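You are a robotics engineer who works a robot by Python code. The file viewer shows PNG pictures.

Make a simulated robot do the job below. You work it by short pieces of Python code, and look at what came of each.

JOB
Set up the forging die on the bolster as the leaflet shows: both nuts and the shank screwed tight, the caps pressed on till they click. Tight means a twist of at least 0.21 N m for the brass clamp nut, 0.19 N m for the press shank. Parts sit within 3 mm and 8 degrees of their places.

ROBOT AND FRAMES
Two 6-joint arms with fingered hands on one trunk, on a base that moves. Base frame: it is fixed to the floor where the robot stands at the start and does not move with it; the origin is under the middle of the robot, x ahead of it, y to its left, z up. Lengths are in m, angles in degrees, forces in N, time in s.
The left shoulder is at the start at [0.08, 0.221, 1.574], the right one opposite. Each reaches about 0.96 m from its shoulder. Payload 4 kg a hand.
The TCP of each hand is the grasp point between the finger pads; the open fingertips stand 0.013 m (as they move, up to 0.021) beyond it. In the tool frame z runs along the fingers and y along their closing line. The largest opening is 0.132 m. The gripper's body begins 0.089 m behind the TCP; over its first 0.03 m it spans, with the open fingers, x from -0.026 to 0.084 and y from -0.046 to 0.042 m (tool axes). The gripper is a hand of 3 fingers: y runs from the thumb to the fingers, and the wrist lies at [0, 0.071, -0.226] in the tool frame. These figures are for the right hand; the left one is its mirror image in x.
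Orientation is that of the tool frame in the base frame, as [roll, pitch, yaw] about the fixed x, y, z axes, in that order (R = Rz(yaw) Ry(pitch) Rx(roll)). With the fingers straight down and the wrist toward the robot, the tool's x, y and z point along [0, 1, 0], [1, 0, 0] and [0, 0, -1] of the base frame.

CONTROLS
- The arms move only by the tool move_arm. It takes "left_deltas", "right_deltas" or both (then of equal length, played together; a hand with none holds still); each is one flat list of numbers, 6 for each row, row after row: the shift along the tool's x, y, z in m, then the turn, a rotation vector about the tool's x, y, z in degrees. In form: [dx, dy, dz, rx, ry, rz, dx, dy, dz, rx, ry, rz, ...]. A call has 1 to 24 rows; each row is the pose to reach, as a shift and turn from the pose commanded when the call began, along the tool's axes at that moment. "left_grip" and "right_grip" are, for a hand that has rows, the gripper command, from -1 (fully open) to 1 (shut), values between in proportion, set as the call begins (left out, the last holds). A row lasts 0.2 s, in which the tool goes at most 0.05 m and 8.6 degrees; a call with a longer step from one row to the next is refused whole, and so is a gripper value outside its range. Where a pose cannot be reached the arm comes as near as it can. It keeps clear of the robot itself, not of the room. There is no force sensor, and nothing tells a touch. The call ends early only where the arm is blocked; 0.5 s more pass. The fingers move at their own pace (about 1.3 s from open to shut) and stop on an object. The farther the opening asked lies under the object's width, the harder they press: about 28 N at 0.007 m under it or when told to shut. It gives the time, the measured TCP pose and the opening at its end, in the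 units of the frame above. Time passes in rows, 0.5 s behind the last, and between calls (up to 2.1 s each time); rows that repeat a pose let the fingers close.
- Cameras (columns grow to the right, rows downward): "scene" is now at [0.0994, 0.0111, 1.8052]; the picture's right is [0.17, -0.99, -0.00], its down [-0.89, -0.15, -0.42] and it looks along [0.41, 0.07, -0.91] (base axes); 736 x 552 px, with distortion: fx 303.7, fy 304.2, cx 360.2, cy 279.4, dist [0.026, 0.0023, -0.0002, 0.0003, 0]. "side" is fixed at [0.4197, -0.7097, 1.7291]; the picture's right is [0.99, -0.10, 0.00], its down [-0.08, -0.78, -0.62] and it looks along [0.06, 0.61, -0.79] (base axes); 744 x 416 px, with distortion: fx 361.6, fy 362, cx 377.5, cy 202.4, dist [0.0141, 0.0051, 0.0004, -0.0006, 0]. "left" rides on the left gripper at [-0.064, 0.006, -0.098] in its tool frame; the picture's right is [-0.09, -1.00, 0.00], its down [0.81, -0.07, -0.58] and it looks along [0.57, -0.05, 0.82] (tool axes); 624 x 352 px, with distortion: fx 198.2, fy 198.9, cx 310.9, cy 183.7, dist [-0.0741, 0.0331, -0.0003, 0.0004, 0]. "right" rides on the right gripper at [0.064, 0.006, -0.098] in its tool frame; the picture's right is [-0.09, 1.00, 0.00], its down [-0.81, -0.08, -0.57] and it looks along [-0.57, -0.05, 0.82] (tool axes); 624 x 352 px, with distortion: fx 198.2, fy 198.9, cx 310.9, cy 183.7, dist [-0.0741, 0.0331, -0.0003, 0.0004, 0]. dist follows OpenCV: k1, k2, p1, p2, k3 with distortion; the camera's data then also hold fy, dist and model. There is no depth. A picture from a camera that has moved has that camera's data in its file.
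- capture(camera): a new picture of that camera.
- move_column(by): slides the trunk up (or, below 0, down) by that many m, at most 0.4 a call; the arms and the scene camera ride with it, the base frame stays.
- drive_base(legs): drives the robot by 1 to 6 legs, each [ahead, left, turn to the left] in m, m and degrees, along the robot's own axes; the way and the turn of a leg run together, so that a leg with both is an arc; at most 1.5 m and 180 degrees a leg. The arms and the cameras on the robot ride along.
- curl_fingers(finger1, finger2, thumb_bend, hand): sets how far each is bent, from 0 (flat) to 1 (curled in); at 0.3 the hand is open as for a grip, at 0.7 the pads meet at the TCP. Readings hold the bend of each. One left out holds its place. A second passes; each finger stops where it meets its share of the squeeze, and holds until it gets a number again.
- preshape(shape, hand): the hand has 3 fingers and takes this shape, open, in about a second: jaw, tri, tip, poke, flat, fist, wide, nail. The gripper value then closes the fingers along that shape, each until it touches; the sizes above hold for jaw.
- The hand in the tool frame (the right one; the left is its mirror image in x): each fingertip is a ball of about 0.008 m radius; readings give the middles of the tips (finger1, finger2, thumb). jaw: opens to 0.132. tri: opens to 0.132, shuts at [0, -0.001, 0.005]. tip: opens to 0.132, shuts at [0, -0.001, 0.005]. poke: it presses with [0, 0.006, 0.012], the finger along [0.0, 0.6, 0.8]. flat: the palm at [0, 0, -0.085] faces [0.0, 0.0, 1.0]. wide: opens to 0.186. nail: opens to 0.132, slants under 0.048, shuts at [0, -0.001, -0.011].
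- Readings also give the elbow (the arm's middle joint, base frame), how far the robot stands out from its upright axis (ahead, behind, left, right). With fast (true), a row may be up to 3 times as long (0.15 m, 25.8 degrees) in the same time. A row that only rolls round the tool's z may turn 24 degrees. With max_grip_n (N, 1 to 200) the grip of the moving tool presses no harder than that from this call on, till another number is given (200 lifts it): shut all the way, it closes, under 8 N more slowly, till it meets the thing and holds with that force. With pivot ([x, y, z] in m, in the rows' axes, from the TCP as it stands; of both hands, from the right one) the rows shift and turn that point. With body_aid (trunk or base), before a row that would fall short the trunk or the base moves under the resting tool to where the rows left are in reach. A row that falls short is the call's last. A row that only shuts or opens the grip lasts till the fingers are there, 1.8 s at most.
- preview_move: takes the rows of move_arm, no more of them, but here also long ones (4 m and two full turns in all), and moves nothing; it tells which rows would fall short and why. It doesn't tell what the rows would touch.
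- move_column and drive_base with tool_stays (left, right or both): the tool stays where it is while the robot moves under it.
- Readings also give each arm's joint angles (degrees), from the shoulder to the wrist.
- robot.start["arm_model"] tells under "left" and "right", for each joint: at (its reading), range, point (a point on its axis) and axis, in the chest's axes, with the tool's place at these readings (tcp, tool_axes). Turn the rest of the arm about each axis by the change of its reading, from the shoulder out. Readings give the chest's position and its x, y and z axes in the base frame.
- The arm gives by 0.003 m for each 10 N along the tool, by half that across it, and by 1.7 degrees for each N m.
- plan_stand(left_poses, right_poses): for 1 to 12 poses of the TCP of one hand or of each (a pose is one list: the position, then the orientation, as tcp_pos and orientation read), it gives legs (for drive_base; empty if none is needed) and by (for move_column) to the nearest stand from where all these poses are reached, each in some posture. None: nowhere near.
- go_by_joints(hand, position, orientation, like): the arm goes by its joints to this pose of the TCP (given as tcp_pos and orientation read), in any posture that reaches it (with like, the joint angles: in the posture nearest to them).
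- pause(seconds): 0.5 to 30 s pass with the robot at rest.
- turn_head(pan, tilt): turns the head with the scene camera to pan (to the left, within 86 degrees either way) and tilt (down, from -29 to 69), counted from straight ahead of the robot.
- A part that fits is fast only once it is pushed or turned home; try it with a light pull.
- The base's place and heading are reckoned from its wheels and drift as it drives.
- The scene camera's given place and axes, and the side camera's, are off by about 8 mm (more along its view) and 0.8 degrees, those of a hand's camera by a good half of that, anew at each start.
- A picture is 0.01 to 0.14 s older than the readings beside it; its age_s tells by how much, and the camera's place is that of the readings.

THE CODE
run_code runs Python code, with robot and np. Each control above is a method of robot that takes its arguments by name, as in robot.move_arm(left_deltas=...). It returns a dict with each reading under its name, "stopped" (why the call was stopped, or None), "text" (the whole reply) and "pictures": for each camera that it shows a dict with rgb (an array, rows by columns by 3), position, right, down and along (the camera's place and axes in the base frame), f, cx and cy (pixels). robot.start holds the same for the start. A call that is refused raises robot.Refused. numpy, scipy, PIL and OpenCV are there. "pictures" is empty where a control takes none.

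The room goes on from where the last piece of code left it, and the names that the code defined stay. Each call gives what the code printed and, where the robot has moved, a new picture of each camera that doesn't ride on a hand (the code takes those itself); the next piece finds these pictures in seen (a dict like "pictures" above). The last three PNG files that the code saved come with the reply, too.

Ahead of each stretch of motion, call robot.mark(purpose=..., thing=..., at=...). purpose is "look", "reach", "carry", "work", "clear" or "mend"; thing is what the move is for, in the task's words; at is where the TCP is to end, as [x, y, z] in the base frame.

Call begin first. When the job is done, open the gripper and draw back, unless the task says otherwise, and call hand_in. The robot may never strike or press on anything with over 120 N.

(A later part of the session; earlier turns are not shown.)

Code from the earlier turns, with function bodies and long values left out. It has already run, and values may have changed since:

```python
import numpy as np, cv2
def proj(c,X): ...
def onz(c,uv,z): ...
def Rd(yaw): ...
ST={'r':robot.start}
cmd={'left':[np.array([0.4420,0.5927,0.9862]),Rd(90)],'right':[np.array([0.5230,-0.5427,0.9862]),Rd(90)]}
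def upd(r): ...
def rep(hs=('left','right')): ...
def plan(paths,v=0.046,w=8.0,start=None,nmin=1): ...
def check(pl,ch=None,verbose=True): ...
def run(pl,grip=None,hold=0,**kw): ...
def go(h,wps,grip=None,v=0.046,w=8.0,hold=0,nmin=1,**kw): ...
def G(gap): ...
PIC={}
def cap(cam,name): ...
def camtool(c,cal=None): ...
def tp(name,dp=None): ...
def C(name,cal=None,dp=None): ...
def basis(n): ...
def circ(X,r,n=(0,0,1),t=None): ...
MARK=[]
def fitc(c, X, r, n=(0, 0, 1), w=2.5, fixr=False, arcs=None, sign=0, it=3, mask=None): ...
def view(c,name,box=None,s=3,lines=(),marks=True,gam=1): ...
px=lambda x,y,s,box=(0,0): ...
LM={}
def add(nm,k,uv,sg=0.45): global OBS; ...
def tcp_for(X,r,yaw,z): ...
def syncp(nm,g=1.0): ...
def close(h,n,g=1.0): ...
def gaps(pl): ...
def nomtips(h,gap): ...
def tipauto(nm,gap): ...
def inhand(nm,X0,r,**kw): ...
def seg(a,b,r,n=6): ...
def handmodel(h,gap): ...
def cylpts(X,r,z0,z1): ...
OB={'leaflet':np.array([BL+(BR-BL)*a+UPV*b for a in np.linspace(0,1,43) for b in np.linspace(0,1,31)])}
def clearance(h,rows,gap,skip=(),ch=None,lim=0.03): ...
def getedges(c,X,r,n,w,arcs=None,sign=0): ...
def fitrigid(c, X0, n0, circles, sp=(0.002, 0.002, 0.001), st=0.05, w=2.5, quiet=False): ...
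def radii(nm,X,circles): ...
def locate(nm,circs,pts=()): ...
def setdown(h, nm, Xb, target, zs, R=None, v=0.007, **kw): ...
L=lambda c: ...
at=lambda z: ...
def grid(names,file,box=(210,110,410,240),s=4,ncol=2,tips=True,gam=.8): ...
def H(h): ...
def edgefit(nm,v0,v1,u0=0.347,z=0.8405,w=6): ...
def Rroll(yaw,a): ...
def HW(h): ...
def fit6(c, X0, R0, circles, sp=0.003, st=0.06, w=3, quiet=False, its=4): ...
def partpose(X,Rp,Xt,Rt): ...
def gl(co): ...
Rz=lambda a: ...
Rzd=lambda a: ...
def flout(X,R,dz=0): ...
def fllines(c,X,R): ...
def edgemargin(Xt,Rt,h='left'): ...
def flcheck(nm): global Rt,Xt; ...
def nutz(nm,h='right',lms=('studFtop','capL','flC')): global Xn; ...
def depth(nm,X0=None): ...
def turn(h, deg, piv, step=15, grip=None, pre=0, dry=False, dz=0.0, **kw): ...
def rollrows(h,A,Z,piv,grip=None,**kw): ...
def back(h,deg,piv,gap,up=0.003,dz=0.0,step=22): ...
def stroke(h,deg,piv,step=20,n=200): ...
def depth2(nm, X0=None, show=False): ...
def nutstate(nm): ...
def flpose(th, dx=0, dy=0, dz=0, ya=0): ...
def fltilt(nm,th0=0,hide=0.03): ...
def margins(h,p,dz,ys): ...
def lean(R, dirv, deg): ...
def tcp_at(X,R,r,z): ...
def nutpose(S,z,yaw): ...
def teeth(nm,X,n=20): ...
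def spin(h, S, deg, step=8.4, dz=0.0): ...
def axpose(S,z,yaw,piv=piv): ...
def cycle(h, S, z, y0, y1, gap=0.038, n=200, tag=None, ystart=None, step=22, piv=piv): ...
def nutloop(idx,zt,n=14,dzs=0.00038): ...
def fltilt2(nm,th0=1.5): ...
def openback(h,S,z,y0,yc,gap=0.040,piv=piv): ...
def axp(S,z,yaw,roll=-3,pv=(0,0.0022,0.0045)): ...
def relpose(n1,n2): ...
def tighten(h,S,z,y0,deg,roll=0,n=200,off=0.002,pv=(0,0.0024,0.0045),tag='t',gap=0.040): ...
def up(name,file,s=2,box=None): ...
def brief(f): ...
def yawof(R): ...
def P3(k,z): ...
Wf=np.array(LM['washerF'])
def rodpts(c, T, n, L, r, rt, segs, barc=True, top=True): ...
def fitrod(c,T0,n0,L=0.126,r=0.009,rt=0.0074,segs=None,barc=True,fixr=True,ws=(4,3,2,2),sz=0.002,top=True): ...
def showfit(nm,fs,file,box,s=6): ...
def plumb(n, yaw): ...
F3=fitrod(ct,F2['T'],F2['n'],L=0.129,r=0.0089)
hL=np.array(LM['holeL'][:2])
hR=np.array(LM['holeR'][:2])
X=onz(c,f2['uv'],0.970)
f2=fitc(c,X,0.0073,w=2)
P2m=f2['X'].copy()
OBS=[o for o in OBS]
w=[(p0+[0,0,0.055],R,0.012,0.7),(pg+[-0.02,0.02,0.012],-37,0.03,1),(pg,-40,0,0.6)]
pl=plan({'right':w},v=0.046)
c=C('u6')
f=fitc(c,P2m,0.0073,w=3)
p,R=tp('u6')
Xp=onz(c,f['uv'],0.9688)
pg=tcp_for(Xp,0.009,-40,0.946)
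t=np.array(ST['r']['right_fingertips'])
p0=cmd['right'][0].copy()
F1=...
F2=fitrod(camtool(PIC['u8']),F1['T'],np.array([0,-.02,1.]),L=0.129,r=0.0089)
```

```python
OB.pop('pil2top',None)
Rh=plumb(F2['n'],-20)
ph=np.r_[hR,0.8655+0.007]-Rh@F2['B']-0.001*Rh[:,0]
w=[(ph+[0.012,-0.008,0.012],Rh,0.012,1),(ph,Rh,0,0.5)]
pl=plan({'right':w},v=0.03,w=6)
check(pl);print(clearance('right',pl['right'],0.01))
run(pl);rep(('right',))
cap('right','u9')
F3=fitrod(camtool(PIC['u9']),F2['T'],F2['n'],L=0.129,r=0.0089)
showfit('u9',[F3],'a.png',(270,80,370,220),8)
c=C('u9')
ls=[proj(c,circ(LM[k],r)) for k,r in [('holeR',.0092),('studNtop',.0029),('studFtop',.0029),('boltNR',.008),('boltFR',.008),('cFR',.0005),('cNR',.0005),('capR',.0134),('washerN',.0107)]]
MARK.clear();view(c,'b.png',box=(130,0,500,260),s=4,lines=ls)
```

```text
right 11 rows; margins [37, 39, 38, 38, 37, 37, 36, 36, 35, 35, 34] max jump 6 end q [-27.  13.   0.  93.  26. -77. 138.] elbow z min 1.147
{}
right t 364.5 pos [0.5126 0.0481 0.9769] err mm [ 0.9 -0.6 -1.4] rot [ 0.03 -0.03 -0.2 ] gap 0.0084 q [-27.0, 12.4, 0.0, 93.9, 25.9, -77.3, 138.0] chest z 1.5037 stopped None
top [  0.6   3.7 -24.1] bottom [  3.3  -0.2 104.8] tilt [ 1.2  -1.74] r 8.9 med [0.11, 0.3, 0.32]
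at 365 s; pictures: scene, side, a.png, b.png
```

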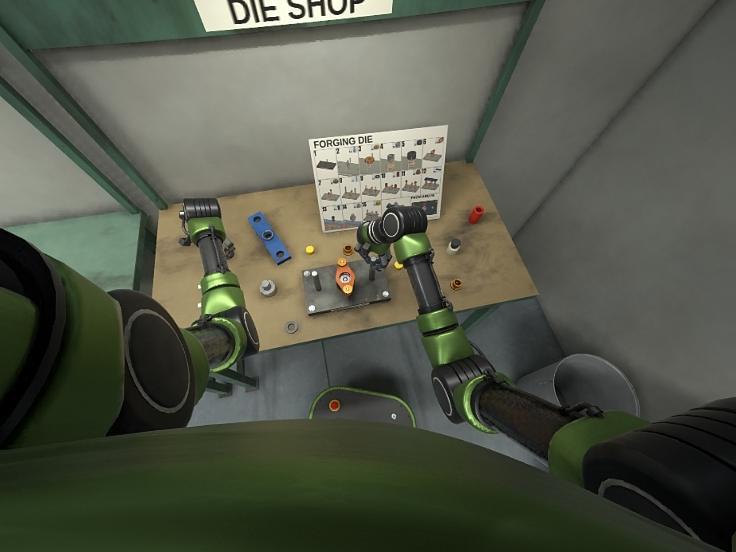

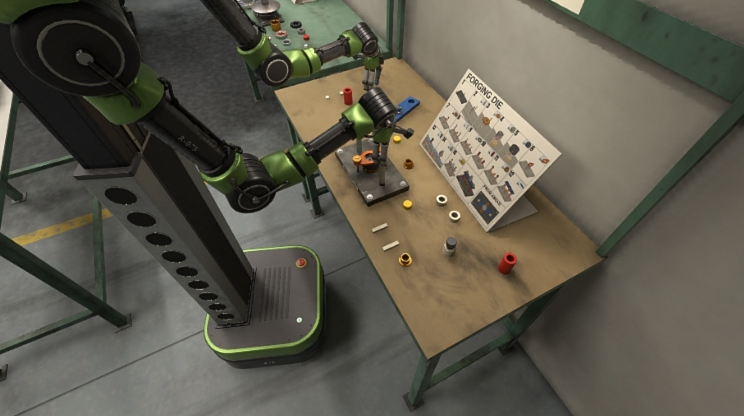

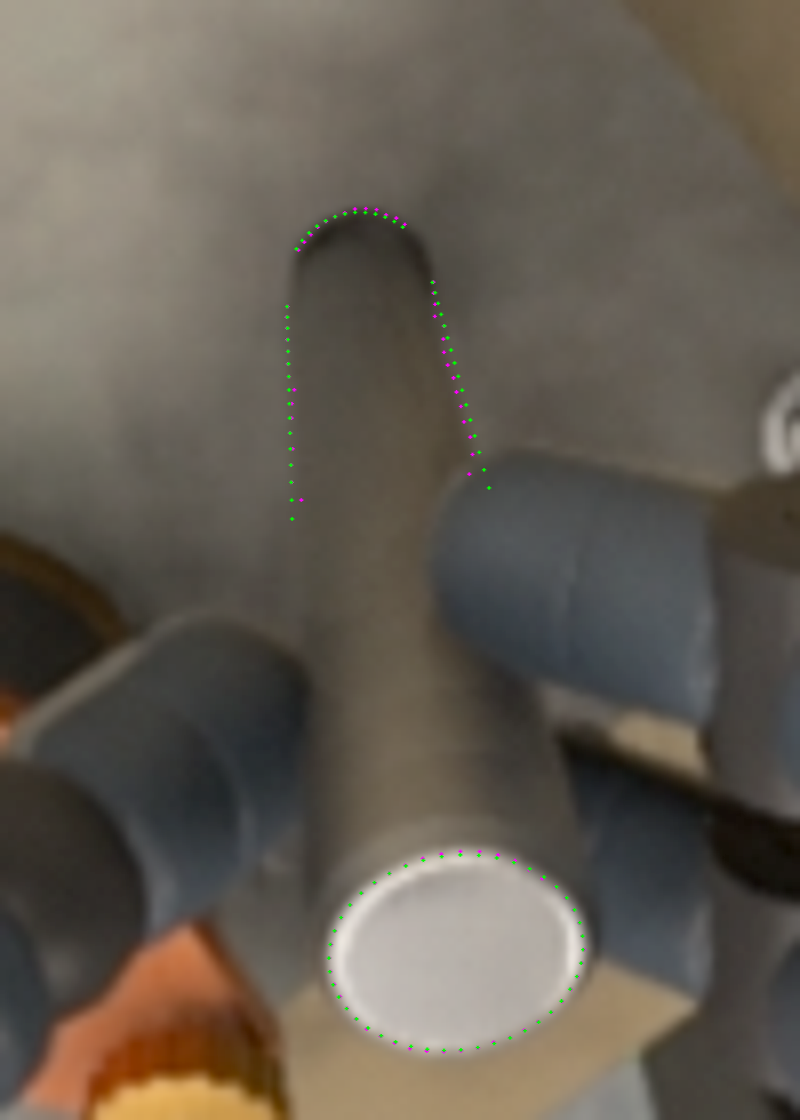

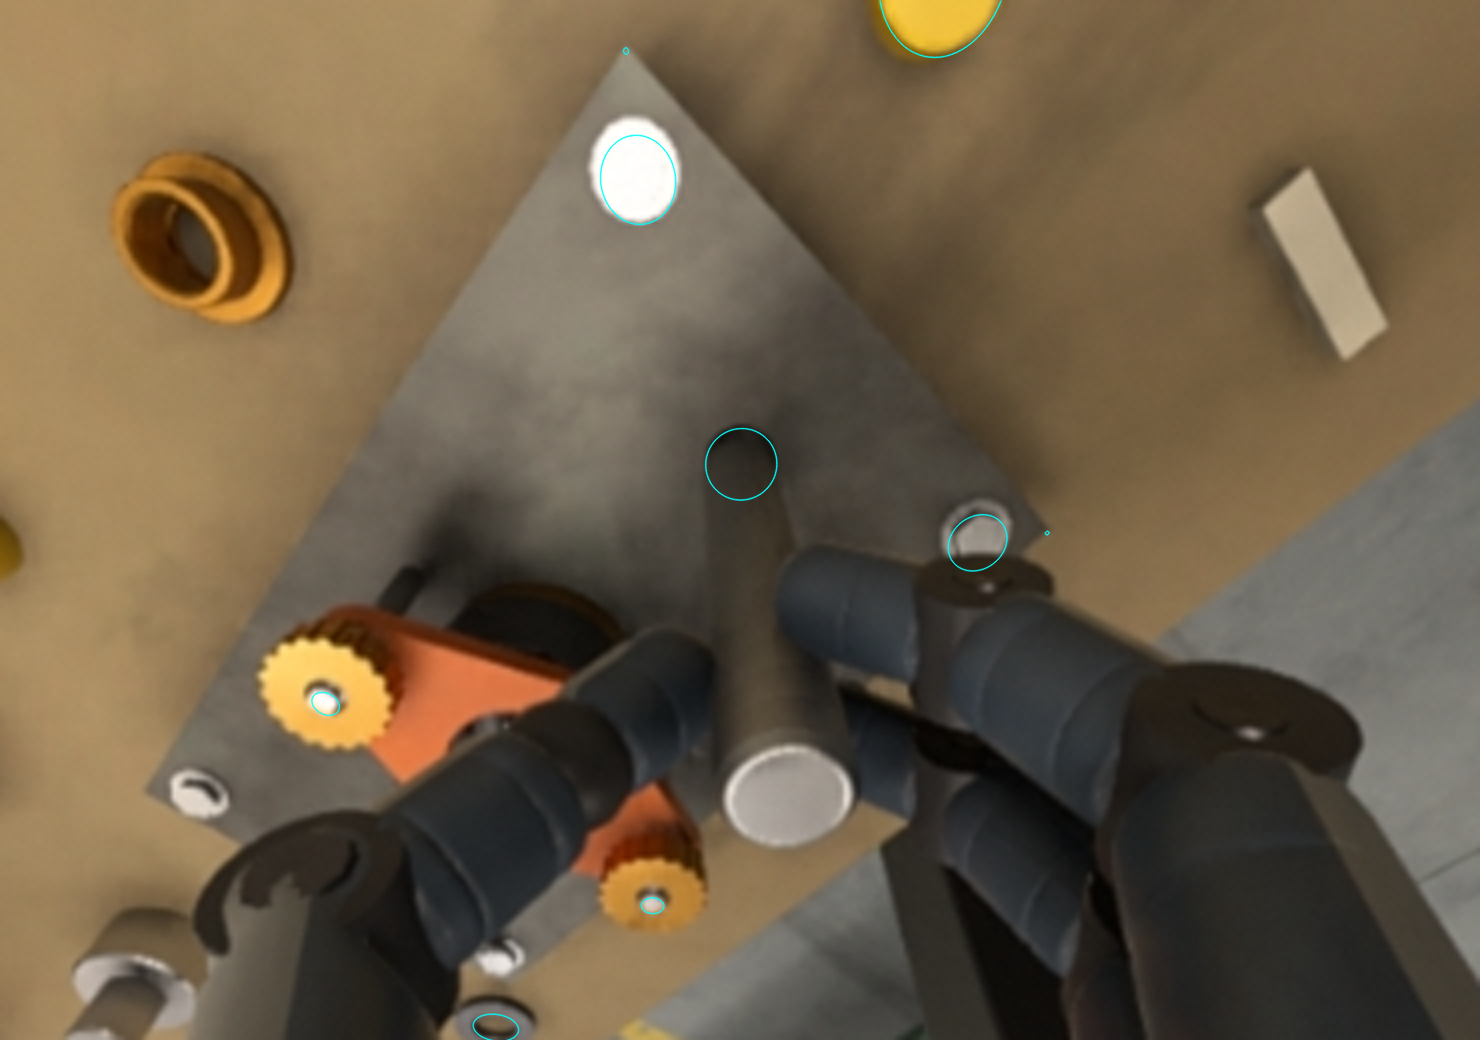

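```python
bx=(130,0)
add('u9','cFR',px(628,45,4,bx),0.4);add('u9','cNR',px(1046,531,4,bx),0.5);add('u9','cFL',px(145,792,4,bx),0.5)
locate('u9',['studNtop','studFtop'])
p,R=tp('u9')
Hh=R.T@(np.r_[LM['holeR'][:2],0.8655]-p);print('hole in hand',(Hh*1e3).round(1))
fh=fitc(camtool(PIC['u9']),Hh,0.0092,w=1.5,fixr=True,arcs=[(-60,60)]);print(fh['X']*1e3,fh['med']);MARK.clear()
hL=np.array(LM['holeL'][:2]);hR=np.array(LM['holeR'][:2])
Xb=np.array([0.0003,0.0,0.1058])
d=Hh-Xb;print('offset',d*1e3)
assert np.linalg.norm(d[:2])<0.003
syncp('u9')
R=cmd['right'][1]
w=[(np.r_[hR,0.868]-R@Xb,R,0,0.4),(np.r_[hR,0.860]-R@Xb,R,0,0.5),(np.r_[hR,0.847]-R@Xb,R,0,1),(np.r_[hR,0.8425]-R@Xb,R,0,0.5)]
go('right',w,v=0.007)
print(ST['r']['right_fingertips'])
cap('right','u10')
grid(['u9','u10'],'a.png',box=(260,80,380,230),s=6,ncol=2)
F=fitrod(camtool(PIC['u10']),F3['T'],F2['n'],L=0.129,r=0.0089,barc=False,segs=[(1,np.linspace(.06,.10,16)),(-1,np.linspace(.06,.10,16))]);p,R=tp('u10');print((p+R@F['T']).round(4),np.degrees(R@F['n'])[:2].round(2))
```

```text
u9 studNtop d mm [ 0.6 -0.3] r 2.88 med 0.09 n 72
u9 studFtop d mm [0.9 0.1] r 2.99 med 0.09 n 72
tp-cmd mm [-0.  -0.  -1.5] [ 0.04 -0.   -0.14]
hole in hand [  1.2   0.3 111.3]
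[  1.2308   0.227  111.3301] 0.05670928065100817
offset [0.9148 0.2615 5.5301]
right t 366.4 pos [0.5116 0.0486 0.9509] err mm [-0.7  0.7  2.6] rot [-0.02 -0.03 -0.06] gap 0.009 q [-26.9, 11.9, 0.0, 90.0, 26.4, -73.3, 135.9] chest z 1.5038 stopped None
[[0.0121, 0.0111, 0.0045], [-0.0123, 0.0124, 0.0047], [-0.0001, -0.0131, 0.0044]]
top [  0.6   3.2 -24.3] bottom [  0.    0.9 104.7] tilt [-0.25 -1.04] r 8.9 med [0.12, 0.12, None]
[0.512  0.046  0.9745] [-0.51 -0.16]
at 366 s; pictures: scene, side, a.png
```

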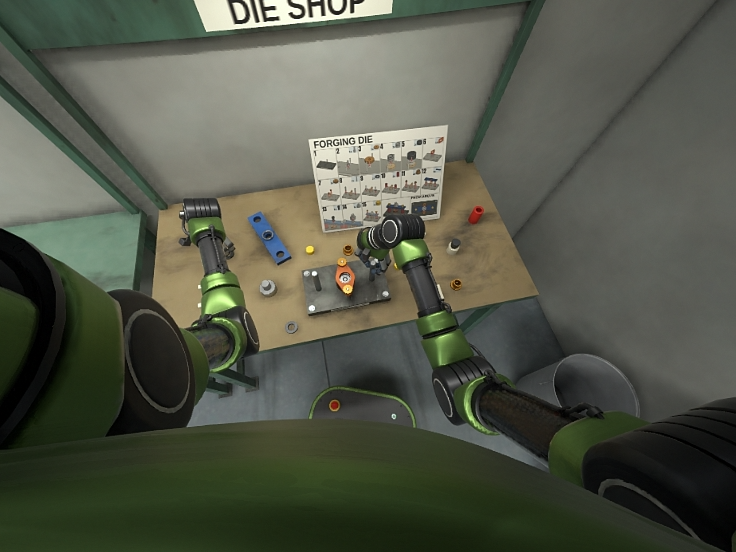

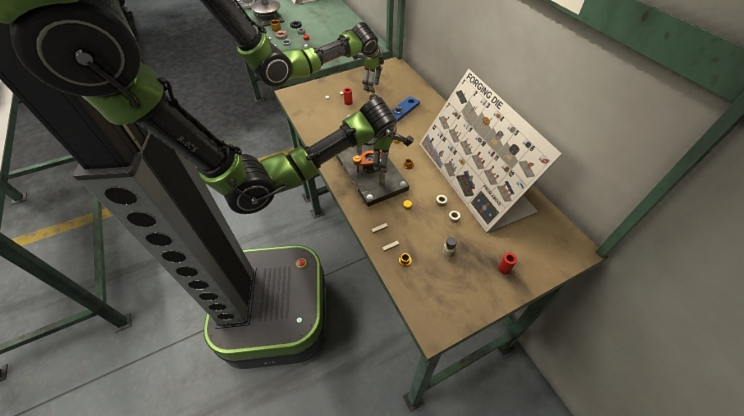

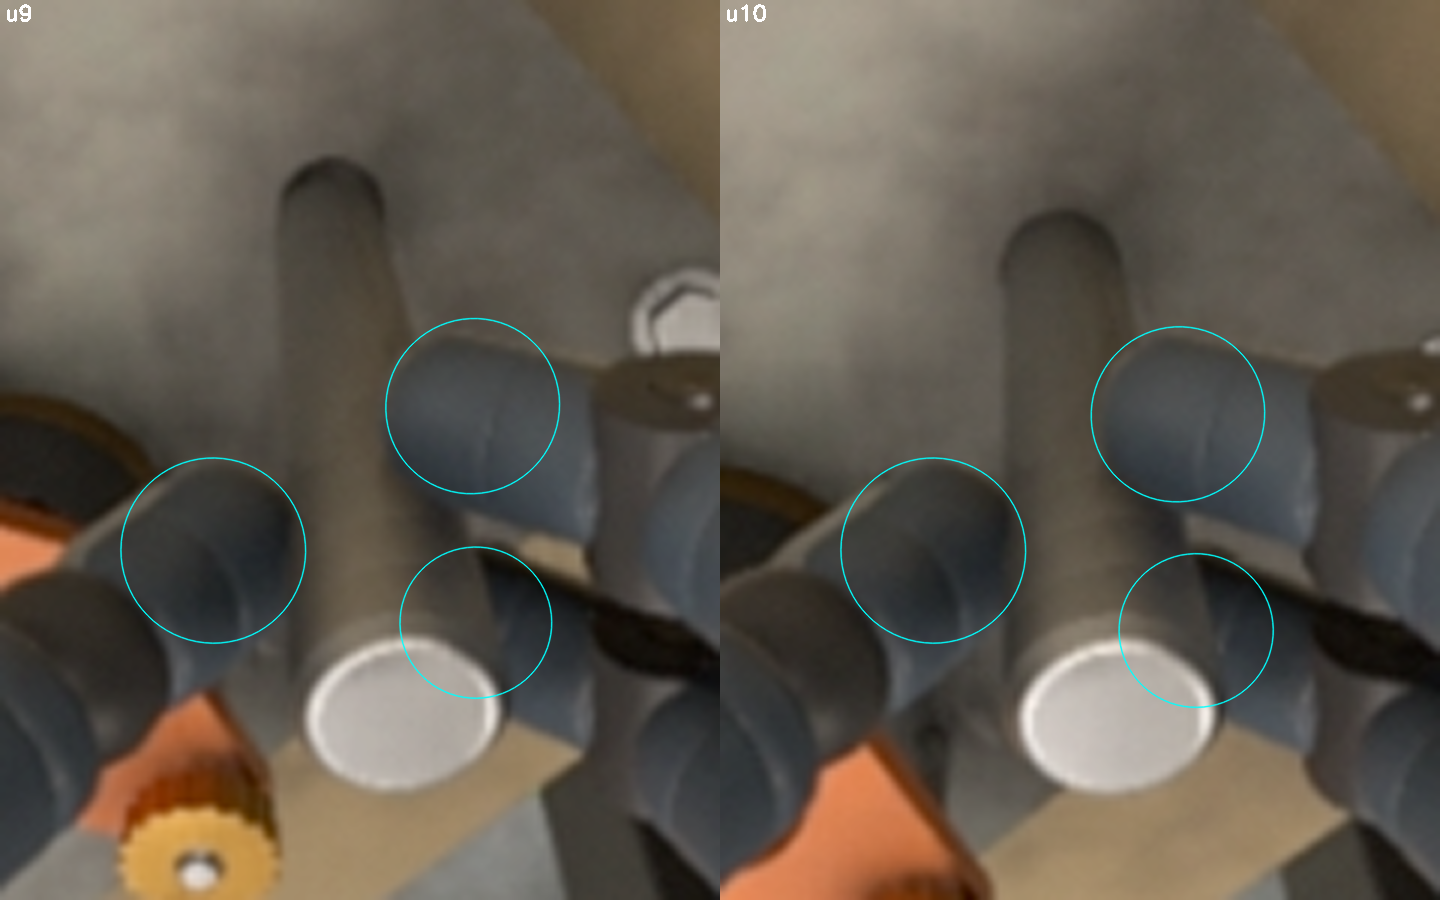

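```python
robot.mark(purpose='clear',thing='guide pillar',at=[0.66,-0.22,1.01])
run({'right':[tuple(cmd['right'])]},{'right':G(0.036)})
cap('right','u11')
OB['pilR']=cylpts(hR,0.009,0.866,0.975)
p0,R=cmd['right']
w=[(p0+[0,0,0.058],R,0.012,0.7),(np.array([0.66,-0.22,1.01]),-55,0,1)]
pl=plan({'right':w},v=0.046);assert check(pl);print(clearance('right',pl['right'],0.036))
run(pl,{'right':G(0.036)})
robot.mark(purpose='reach',thing='washer',at=[float(Wf[0]),float(Wf[1]),0.842])
upd(robot.preshape(shape='nail',hand='left'));rep()
cap('left','v0');c=C('v0')
fo=fitc(c,Wf,0.018,w=3,arcs=[(0,360)]);fi=fitc(c,Wf,0.0098,w=2)
print(fo['X'],fo['r'],fo['med'],fi['X'],fi['r'],fi['med'])
view(c,'a.png',box=(270,105,350,180),s=12,gam=0.7)
up('v0','b.png',2)
```

```text
right 10 rows; margins [35, 33, 32, 32, 32, 32, 32, 32, 32, 31] max jump 5 end q [  4.  24.   0.  82.  25. -75. 141.] elbow z min 1.147
{'pilR': 0.009}
left t 371.7 pos [0.5319 0.5372 0.8992] err mm [ 0.4  0.9 -0.8] rot [-0.06 -0.31  0.  ] gap 0.1298 q [31.7, 16.1, 0.0, 75.5, -21.1, -56.7, -145.4] chest z 1.5037 stopped None
right t 371.7 pos [ 0.6612 -0.2194  1.0114] err mm [1.2 0.6 1.4] rot [-0.25 -0.17  0.2 ] gap 0.0365 q [4.3, 23.1, 0.0, 84.0, 24.7, -75.3, 141.1] chest z 1.5037 stopped None
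Traceback (most recent call last):
  File "code176", line 12, in <module>
    fo=fitc(c,Wf,0.018,w=3,arcs=[(0,360)]);fi=fitc(c,Wf,0.0098,w=2)
  File "code11", line 63, in fitc
    e=e[ok];d=rays(c,e);Pp=o+d*(((X-o)@n)/(d@n))[:,None];q=np.c_[(Pp-X)@a,(Pp-X)@b];px=np.linalg.norm(X-o)/c['f']
              ~~~~^^^^^
  File "code11", line 36, in rays
    p=cv2.undistortPointsIter(np.array(uv,float).reshape(-1,1,2),K(c),np.array(c['dist'],float),None,None,(3,50,1e-9))[:,0]
      ~~~~~~~~~~~~~~~~~~~~~~~^^^^^^^^^^^^^^^^^^^^^^^^^^^^^^^^^^^^^^^^^^^^^^^^^^^^^^^^^^^^^^^^^^^^^^^^^^^^^^^^^^^^^^^^^
cv2.error: OpenCV(4.12.0) /io/opencv/modules/calib3d/src/undistort.dispatch.cpp:347: error: (-215:Assertion failed) CV_IS_MAT(_src) && CV_IS_MAT(_dst) && (_src->rows == 1 || _src->cols == 1) && (_dst->rows == 1 || _dst->cols == 1) && _src->cols + _src->rows - 1 == _dst->rows + _dst->cols - 1 && (CV_MAT_TYPE(_src->type) == CV_32FC2 || CV_MAT_TYPE(_src->type) == CV_64FC2) && (CV_MAT_TYPE(_dst->type) == CV_32FC2 || CV_MAT_TYPE(_dst->type) == CV_64FC2) in function 'cvUndistortPointsInternal'
at 372 s; pictures: scene, side
```

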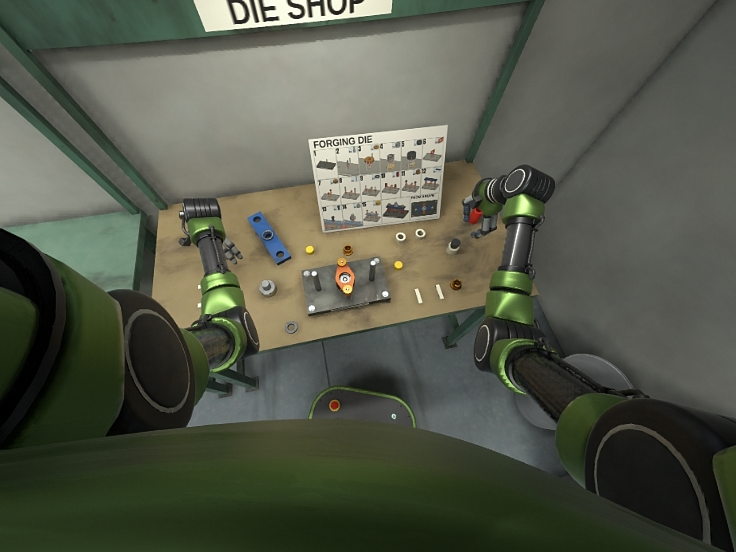

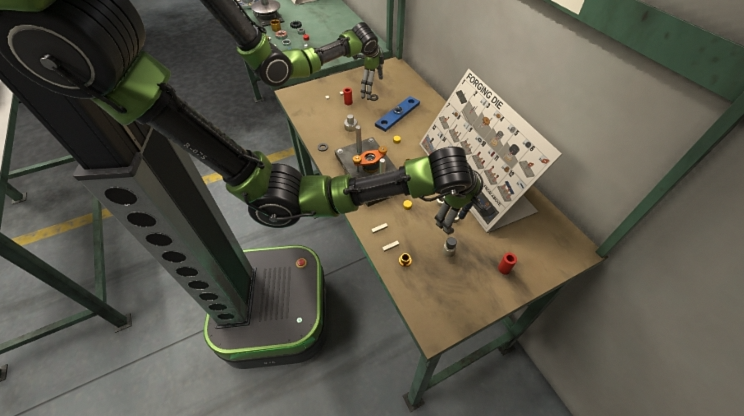

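```python
brief(fitc);brief(basis)
MARK.clear()
fo=fitc(c,Wf,0.018,w=3);fi=fitc(c,Wf,0.0098,w=2)
print(fo['X'],fo['r'],fo['med'],fi['X'],fi['r'],fi['med'])
view(c,'a.png',box=(270,105,350,180),s=12,gam=0.7)
up('v0','b.png',2)
```

```text
fitc (c, X, r, n=(0, 0, 1), w=2.5, fixr=False, arcs=None, sign=0, it=3, mask=None) 
 r fixr px q 
 np array + NULL|self X float call =X basis + NULL n call unpack_sequence =a, b =n np array + NULL|self c 'position' binary_subscr call =o 
 range + NULL it call get_iter extended_arg to L10 =k 
 np linspace + NULL|self 0 2 np pi * 72 False ('endpoint',) call_kw =t proj + NULL c circ + NULL X r n, t call call =uv proj + NULL c circ + NULL X r n, t 0.01 + call call uv - =tg proj + NULL c, X call 0 binary_subscr =c0 
 np c_ tg None None build_slice 1 build_tuple binary_subscr tg None None build_slice 0 build_tuple binary_subscr unary_negative build_tuple binary_subscr =nr nr np linalg norm + NULL|self nr 1 ('axis',) call_kw None None build_slice None build_tuple binary_subscr /= =nr nr np sign + NULL|self uv c0 - nr * sum + NULL|self 1 call call None None build_slice None build_tuple binary_subscr *= =nr 
 findedge + NULL c 'rgb' binary_subscr uv nr k 0 bool(==) to L2 w to L3 min + NULL w 1.5 call sign call unpack_sequence =e =ok =st 
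 arcs to_bool to L6 
 np degrees + NULL|self np arctan2 uv c0 - T None None -1 build_slice binary_subscr call_function_ex call =an ok np any + NULL|self arcs get_iter f g swap build_list swap get_iter to L5 unpack_sequence =f =g an f - 360 % g f - 360 % <= list_append to L4 end_for swap =g =f 0 call &= =ok 
 mask to L7 ok mask uv call &= =ok 
 e ok binary_subscr =e rays + NULL c e call =d o d X, o - n @ d n @ / None None build_slice None build_tuple binary_subscr * + =Pp np c_ Pp X - a @ Pp X - b @ build_tuple binary_subscr =q np linalg norm + NULL|self X, o - call c 'f' binary_subscr / =px 
 fixr px q r build_tuple <code object <lambda> at 0x7f7673f88710, file "code11", line 64> make_function closure =f 
 least_squares + NULL f 0 0 r build_list 'cauchy' 0.35 0.001 ('loss', 'f_scale', 'x_scale') call_kw =s X, a s x 0 binary_subscr * + b s x 1 binary_subscr * + =X fixr to_bool to L8 r to L9 s x 2 binary_subscr =r extended_arg to L1 
 end_for 
 f s x call =res MARK append + NULL|self proj + NULL c circ + NULL X r n call call e build_tuple call 
 dict + NULL X r proj + NULL c, X call 0 binary_subscr float + NULL np median + NULL|self np abs + NULL|self res call call call len + NULL e call ('X', 'r', 'uv', 'med', 'n') call_kw return_value 
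 swap 
 swap =g =f reraise
basis (n) 
 np array + NULL|self n float call =n, n np linalg norm + NULL|self n call / =n abs + NULL n 0 binary_subscr call 0.9 bool(<) to L1 np array + NULL|self build_list (1.0, 0, 0) list_extend call to L2 np array + NULL|self build_list (0, 1.0, 0) list_extend call =a, a n, a n @ * - =a, a np linalg norm + NULL|self a call /= =a, a np cross + NULL|self n, a call n build_tuple return_value
[0.5314 0.5359 0.8449] 0.019694549859876405 0.28378386531917027 [0.5308 0.5354 0.8449] 0.009874861038105077 0.2987611335981495
at 372 s; pictures: a.png, b.png
```

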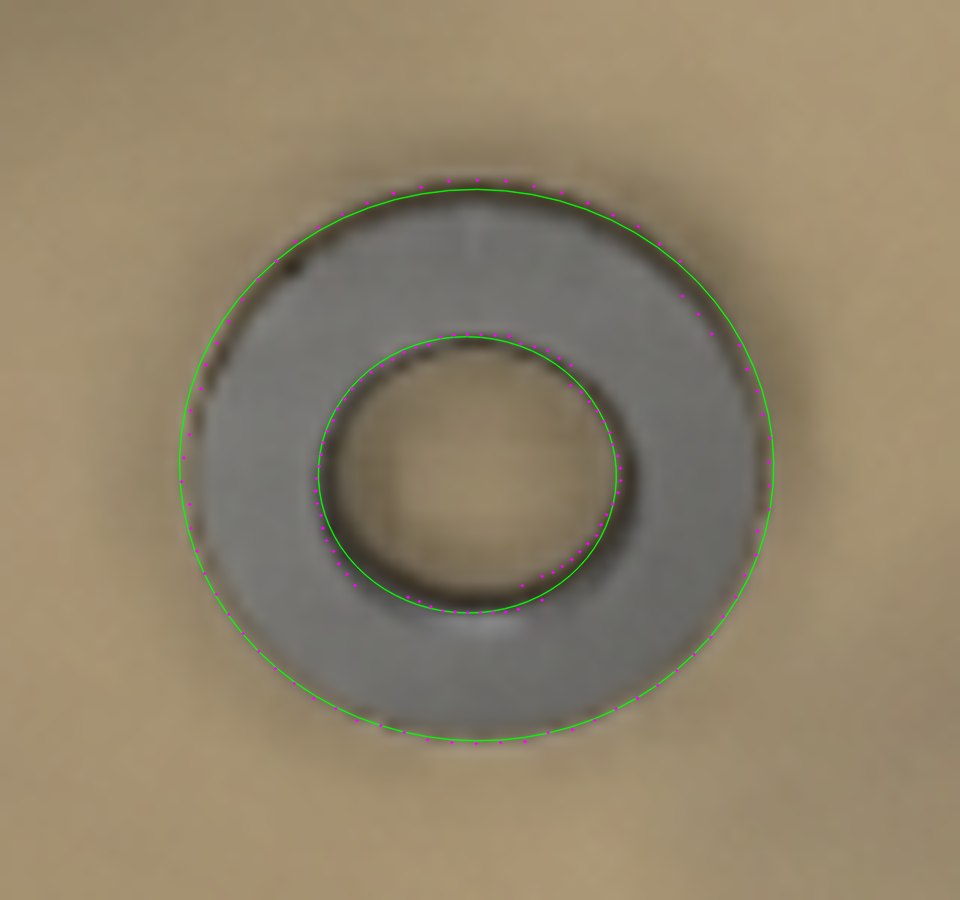

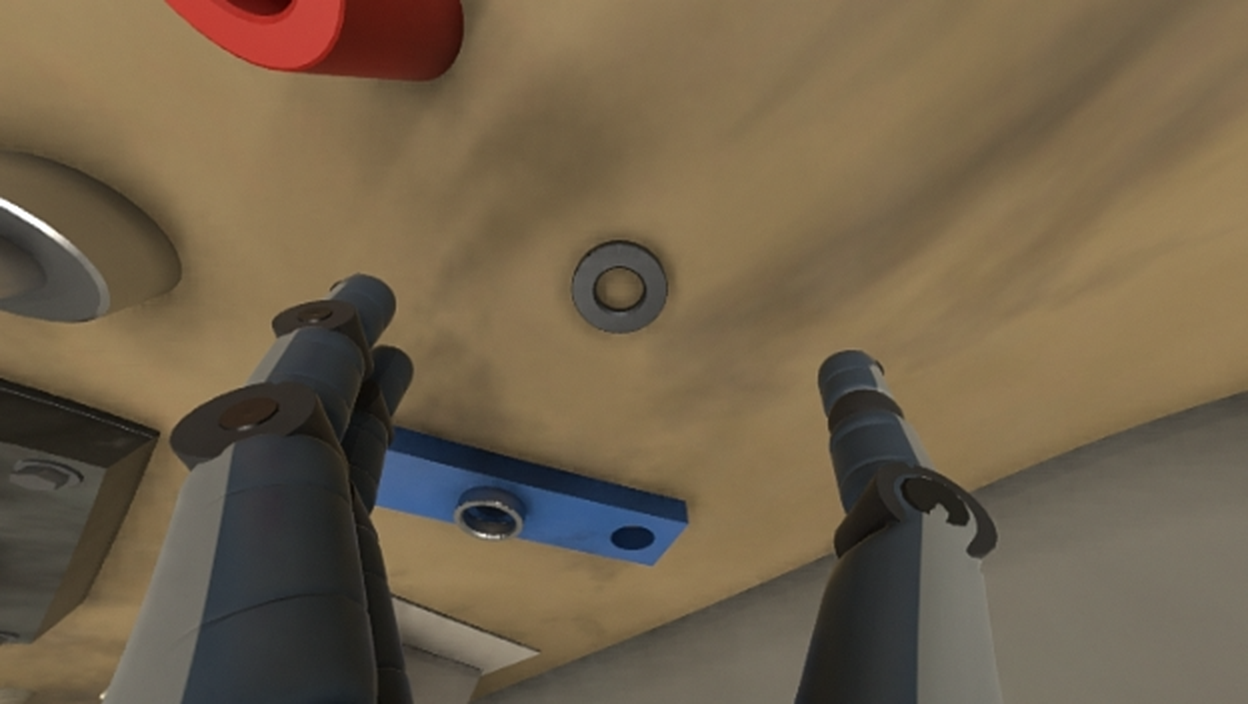

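```python
MARK.clear()
Wm=np.array([0.5314,0.5357,0.8449])
syncp('v0')
pg=np.r_[Wm[:2],0.847]-Rd(-30)@[0,0.0012,0]
go('left',[(pg+[0,0,0.015],-30,0.005,1),(pg,-30,0,0.5)],v=0.014,grip=G(0.048))
print(ST['r']['left_fingertips'],HW('left'))
cap('left','v1');c=C('v1')
fi=fitc(c,Wm,0.010,w=2.5,sign=0);p,R=tp('v1');print(fi['r'],fi['med'],(R.T@(fi['X']-p)*1e3).round(1))
grid(['v1'],'a.png',box=(220,110,400,240),s=6,ncol=1)
```

```text
left t 373.5 pos [0.532  0.5358 0.8456] err mm [ 0.  -0.9 -1.4] rot [-0.3   0.29 -0.1 ] gap 0.0516 q [31.6, 18.4, 0.0, 63.5, -24.1, -48.3, -140.9] chest z 1.5037 stopped None
left tips above bench [12.7 13.9 14.8] y [ 30.9  31.7 -31.2] gap 0.0516
[[-0.0116, 0.0309, -0.0079], [0.0122, 0.0317, -0.0091], [-0.0005, -0.0312, -0.0104]] None
0.00940863535669737 0.20321214832230067 [-0.3  0.6  1.6]
at 373 s; pictures: scene, side, a.png
```

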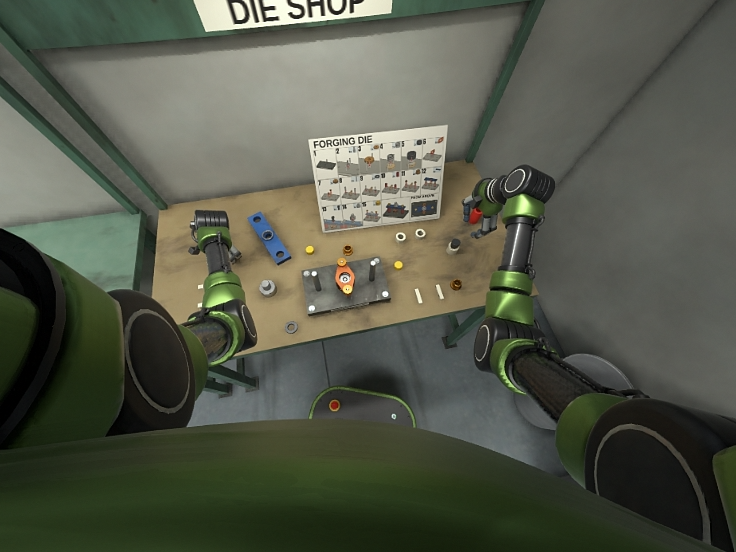

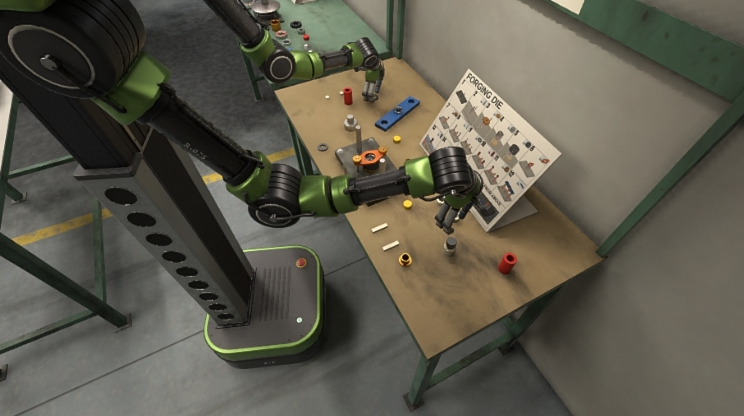

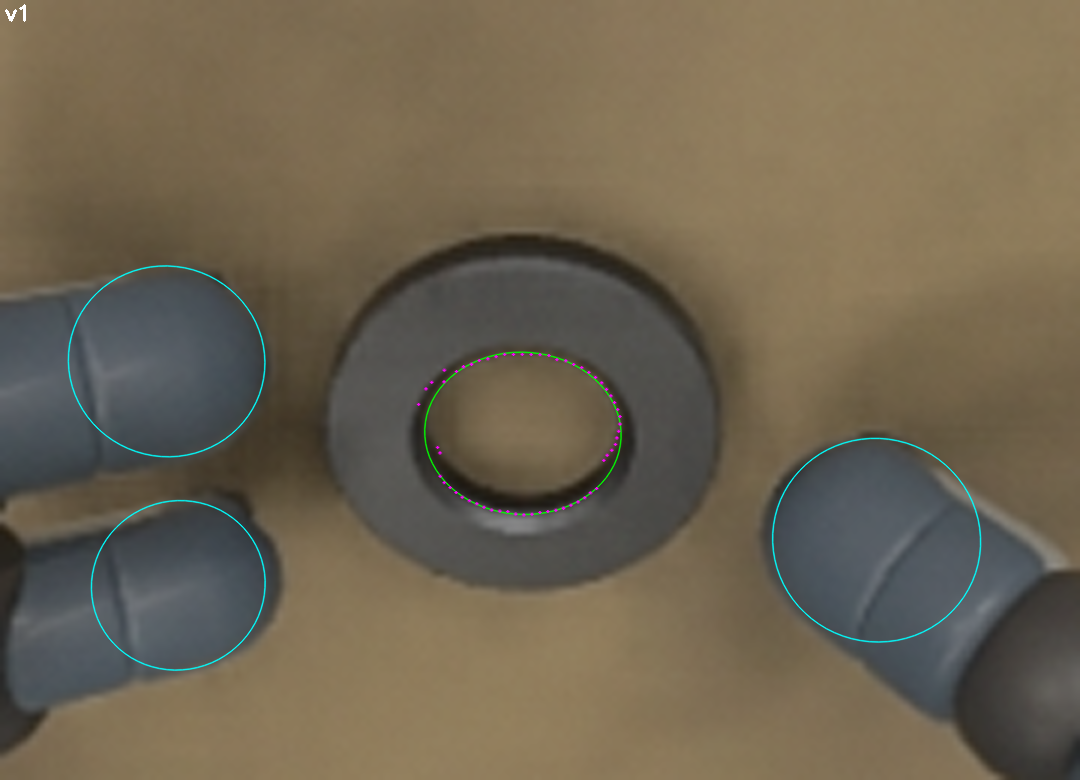

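```python
MARK.clear()
syncp('v1')
p0,R=cmd['left']
p1=np.r_[p0[:2],0.8395]+R@[-0.0003,-0.0005,0]
run({'left':[((p0+p1)/2-[0,0,0.001],R),(p1,R)]});rep(('left',));HW('left')
close('left',5);HW('left')
cap('left','v2')
grid(['v2'],'a.png',box=(220,110,400,240),s=6,ncol=1)
```

```text
left t 374.3 pos [0.5316 0.5376 0.8389] err mm [-0.3  1.5 -0.6] rot [-0.   -0.02  0.12] gap 0.0474 q [31.7, 18.8, 0.0, 61.6, -24.5, -47.0, -140.3] chest z 1.5037 stopped None
left tips above bench [9.4 8.8 9.3] y [ 30.7  31.7 -32.8] gap 0.0474
left t 375.6 pos [0.5314 0.5373 0.8393] err mm [-0.5  1.2 -0.2] rot [0.14 0.02 0.02] gap 0.029 q [31.7, 18.8, 0.0, 61.7, -24.6, -47.0, -140.3] chest z 1.5037 stopped None
tips [[-0.012, 0.0218, -0.0108], [0.0117, 0.0229, -0.0113], [-0.0006, -0.0222, -0.013]] [0.66, 0.66, 0.48]
left tips above bench [ 9.3  9.7 11.2] y [ 21.8  22.9 -22.2] gap 0.029
at 376 s; pictures: scene, side, a.png
```

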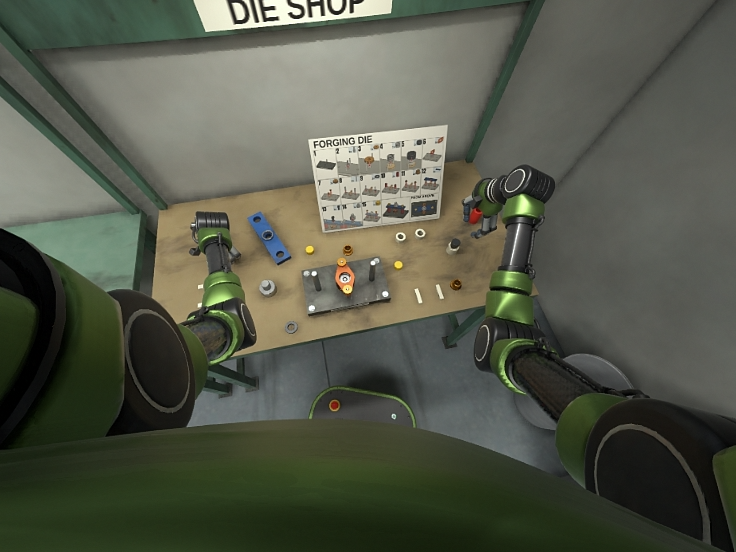

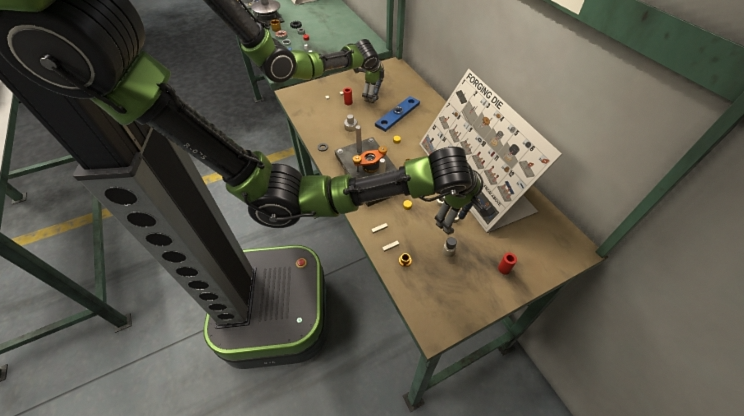

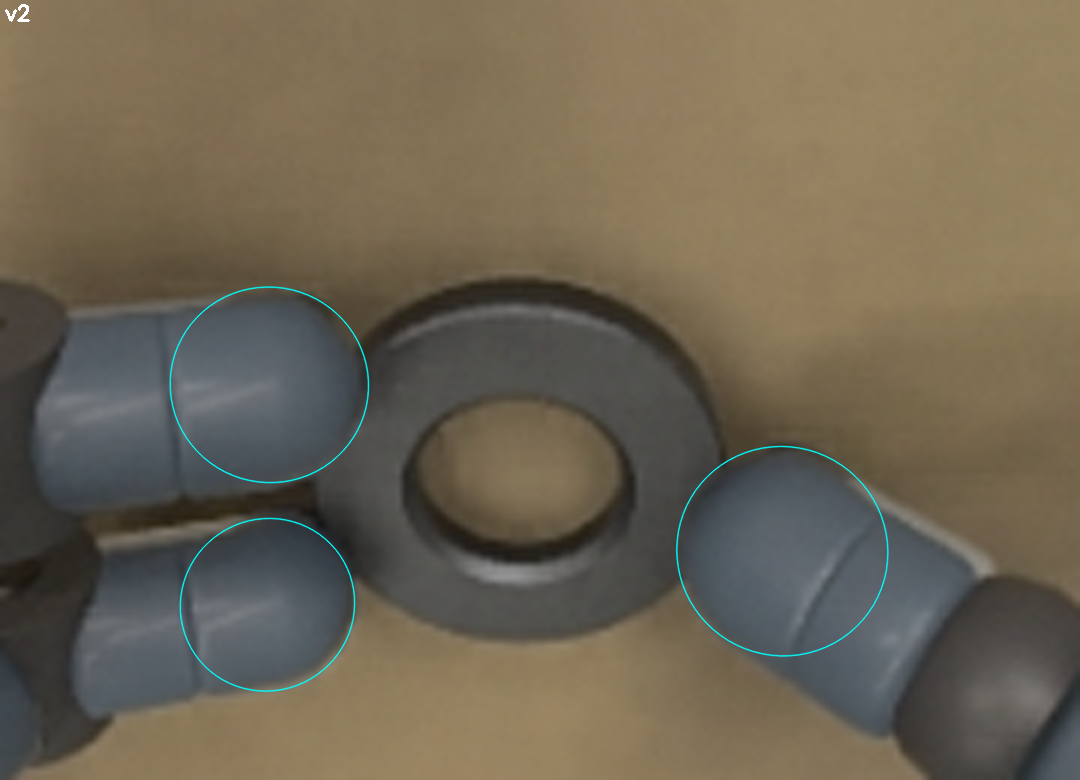

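```python
p0,R=cmd['left']
robot.mark(purpose='carry',thing='washer',at=[float(hL[0]),float(hL[1]),0.89])
run({'left':[(p0+[0,0,z],R) for z in (0.004,0.011,0.019,0.027)]});rep(('left',));HW('left')
cap('left','v3')
grid(['v2','v3'],'a.png',box=(230,130,390,240),s=5,ncol=2)
```

```text
left t 377.0 pos [0.532  0.5372 0.8655] err mm [ 0.1  1.1 -1. ] rot [0.05 0.07 0.02] gap 0.0276 q [31.6, 17.5, 0.0, 68.1, -22.8, -51.8, -143.0] chest z 1.5037 stopped None
left tips above bench [35.4 35.  37.1] y [ 21.1  21.2 -21.5] gap 0.0276
at 377 s; pictures: scene, side, a.png
```

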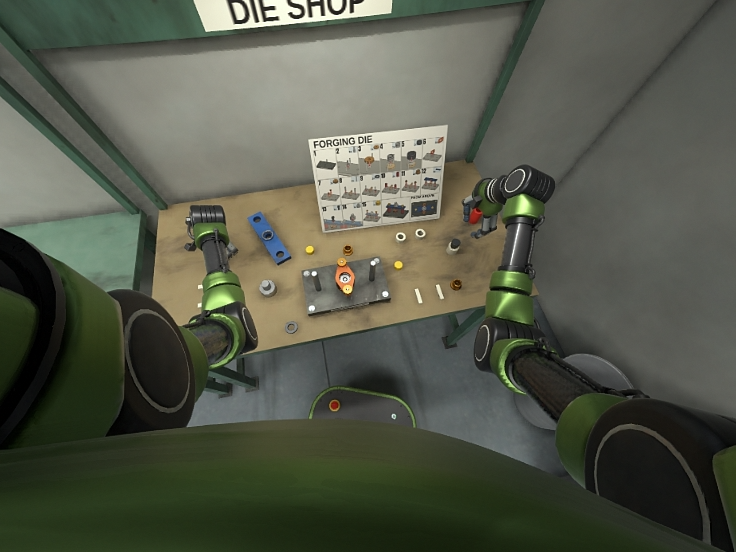

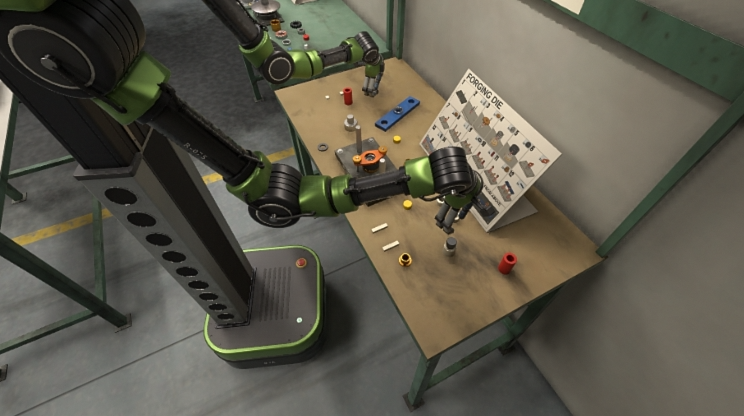

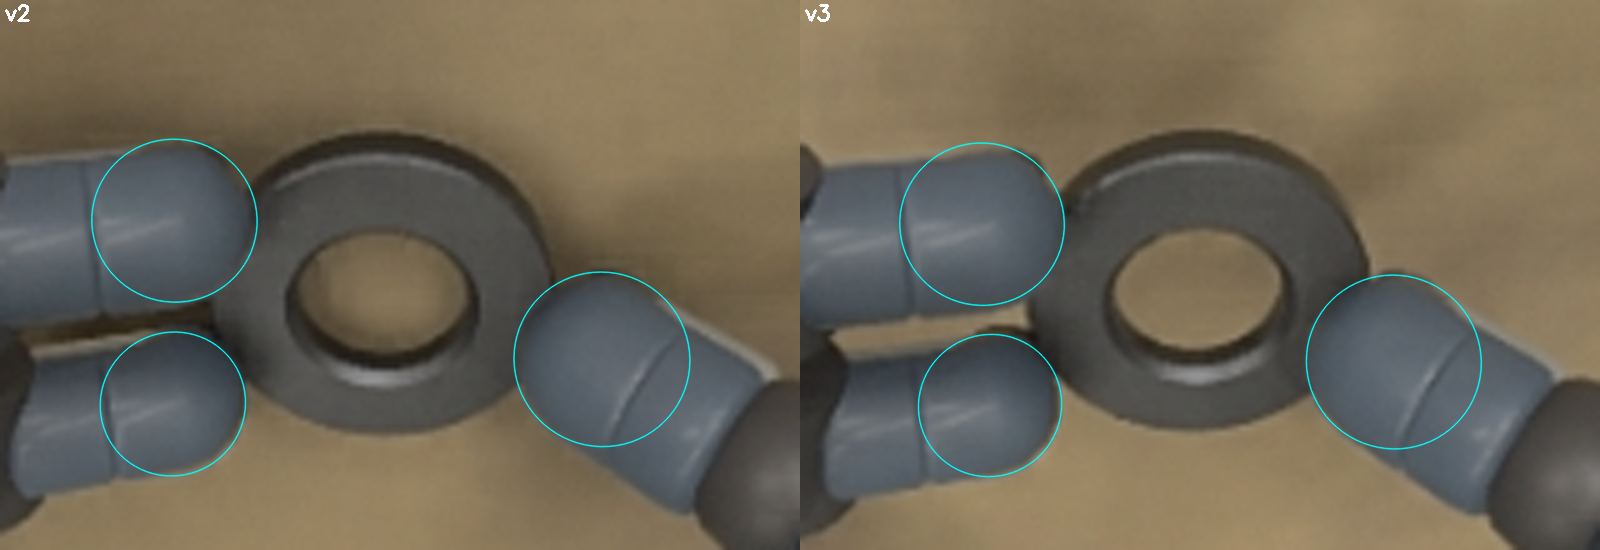

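```python
ct=camtool(PIC['v3'])
brief(fit6)
Wh=fit6(ct,np.array([0,0.001,-0.0055]),np.eye(3),[(np.zeros(3),0.0112,[(185,355)]),(np.zeros(3),0.0188,[(55,125)]),(np.array([0,0,0.004]),0.019,[(215,325)])]);print(Wh)
view(ct,'a.png',box=(260,140,360,230),s=10,gam=0.7)
```

```text
fit6 (c, X0, R0, circles, sp=0.003, st=0.06, w=3, quiet=False, its=4) 
 c X0 R0 circles sp st f E pts un 
 np array + NULL|self X0 float call =X0 np zeros + NULL|self 6 call =x np broadcast_to + NULL|self sp 3 call =sp np broadcast_to + NULL|self st 3 call =st 
 R0 X0 build_tuple <code object <lambda> at 0x7f76737c03c0, file "code86", line 5> make_function closure =un 
 <code object pts at 0x7f7674005070, file "code86", line 6> make_function =pts 
 range + NULL its call get_iter extended_arg to L9 =it 
 un x call unpack_sequence =X, R build_list =E 
 circles get_iter extended_arg to L8 unpack_sequence =o, r =ar 
 np linspace + NULL|self 0 2 np pi * 48 False ('endpoint',) call_kw =t proj + NULL c pts X, R o, r t call call =uv proj + NULL c pts X, R o, r t 0.01 + call call uv - =tg proj + NULL c X, R np array + NULL|self o call @ + call 0 binary_subscr =c0 
 np c_ tg None None build_slice 1 build_tuple binary_subscr tg None None build_slice 0 build_tuple binary_subscr unary_negative build_tuple binary_subscr =nr nr np linalg norm + NULL|self nr 1 ('axis',) call_kw None None build_slice None build_tuple binary_subscr /= =nr 
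 findedge + NULL c 'rgb' binary_subscr uv nr it 0 bool(==) to L3 w to L4 1.5 0 call unpack_sequence =e =ok =s_ 
 ar to_bool to L7 
 np degrees + NULL|self np arctan2 uv c0 - T None None -1 build_slice binary_subscr call_function_ex call =an ok np any + NULL|self ar get_iter f g swap build_list swap get_iter to L6 unpack_sequence =f =g an f - 360 % g f - 360 % <= list_append to L5 end_for swap =g =f 0 call &= =ok 
 E append + NULL|self e ok binary_subscr t ok binary_subscr nr ok binary_subscr build_tuple call extended_arg to L2 
 end_for 
 E c circles pts un build_tuple <code object f at 0x7f7674ad3670, file "code86", line 16> make_function closure =f 
 f sp st build_tuple <code object <lambda> at 0x7f76735d8030, file "code86", line 18> make_function closure =g 
 least_squares + NULL g x 0.001 build_list 3 * 0.02 build_list 3 * + ('x_scale',) call_kw x =x extended_arg to L1 
 end_for 
 un x call unpack_sequence =X, R 
 zip + NULL circles E call get_iter to L11 unpack_sequence unpack_sequence =o, r =ar unpack_sequence =e =t =nr MARK append + NULL|self proj + NULL c pts X, R o, r np linspace + NULL|self 0 2 np pi * 60 call call call e build_tuple call to L10 end_for 
 quiet to_bool to L12 print + NULL 'fit6 X' X round + NULL|self 4 call 'turn' np degrees + NULL|self x 3 None binary_slice call round + NULL|self 1 call 'med' round + NULL float + NULL np median + NULL|self np abs + NULL|self f x call call call call 2 call call 
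 X, R build_tuple return_value 
 swap 
 swap =g =f reraise
fit6 X [ 0.0015 -0.0003 -0.0052] turn [-1.3 -2.1 -0. ] med 0.5
(array([ 0.0015, -0.0003, -0.0052]), array([[ 0.9993,  0.0007, -0.0368],
       [ 0.0002,  0.9997,  0.0232],
       [ 0.0368, -0.0232,  0.9991]]))
at 377 s; pictures: a.png
```

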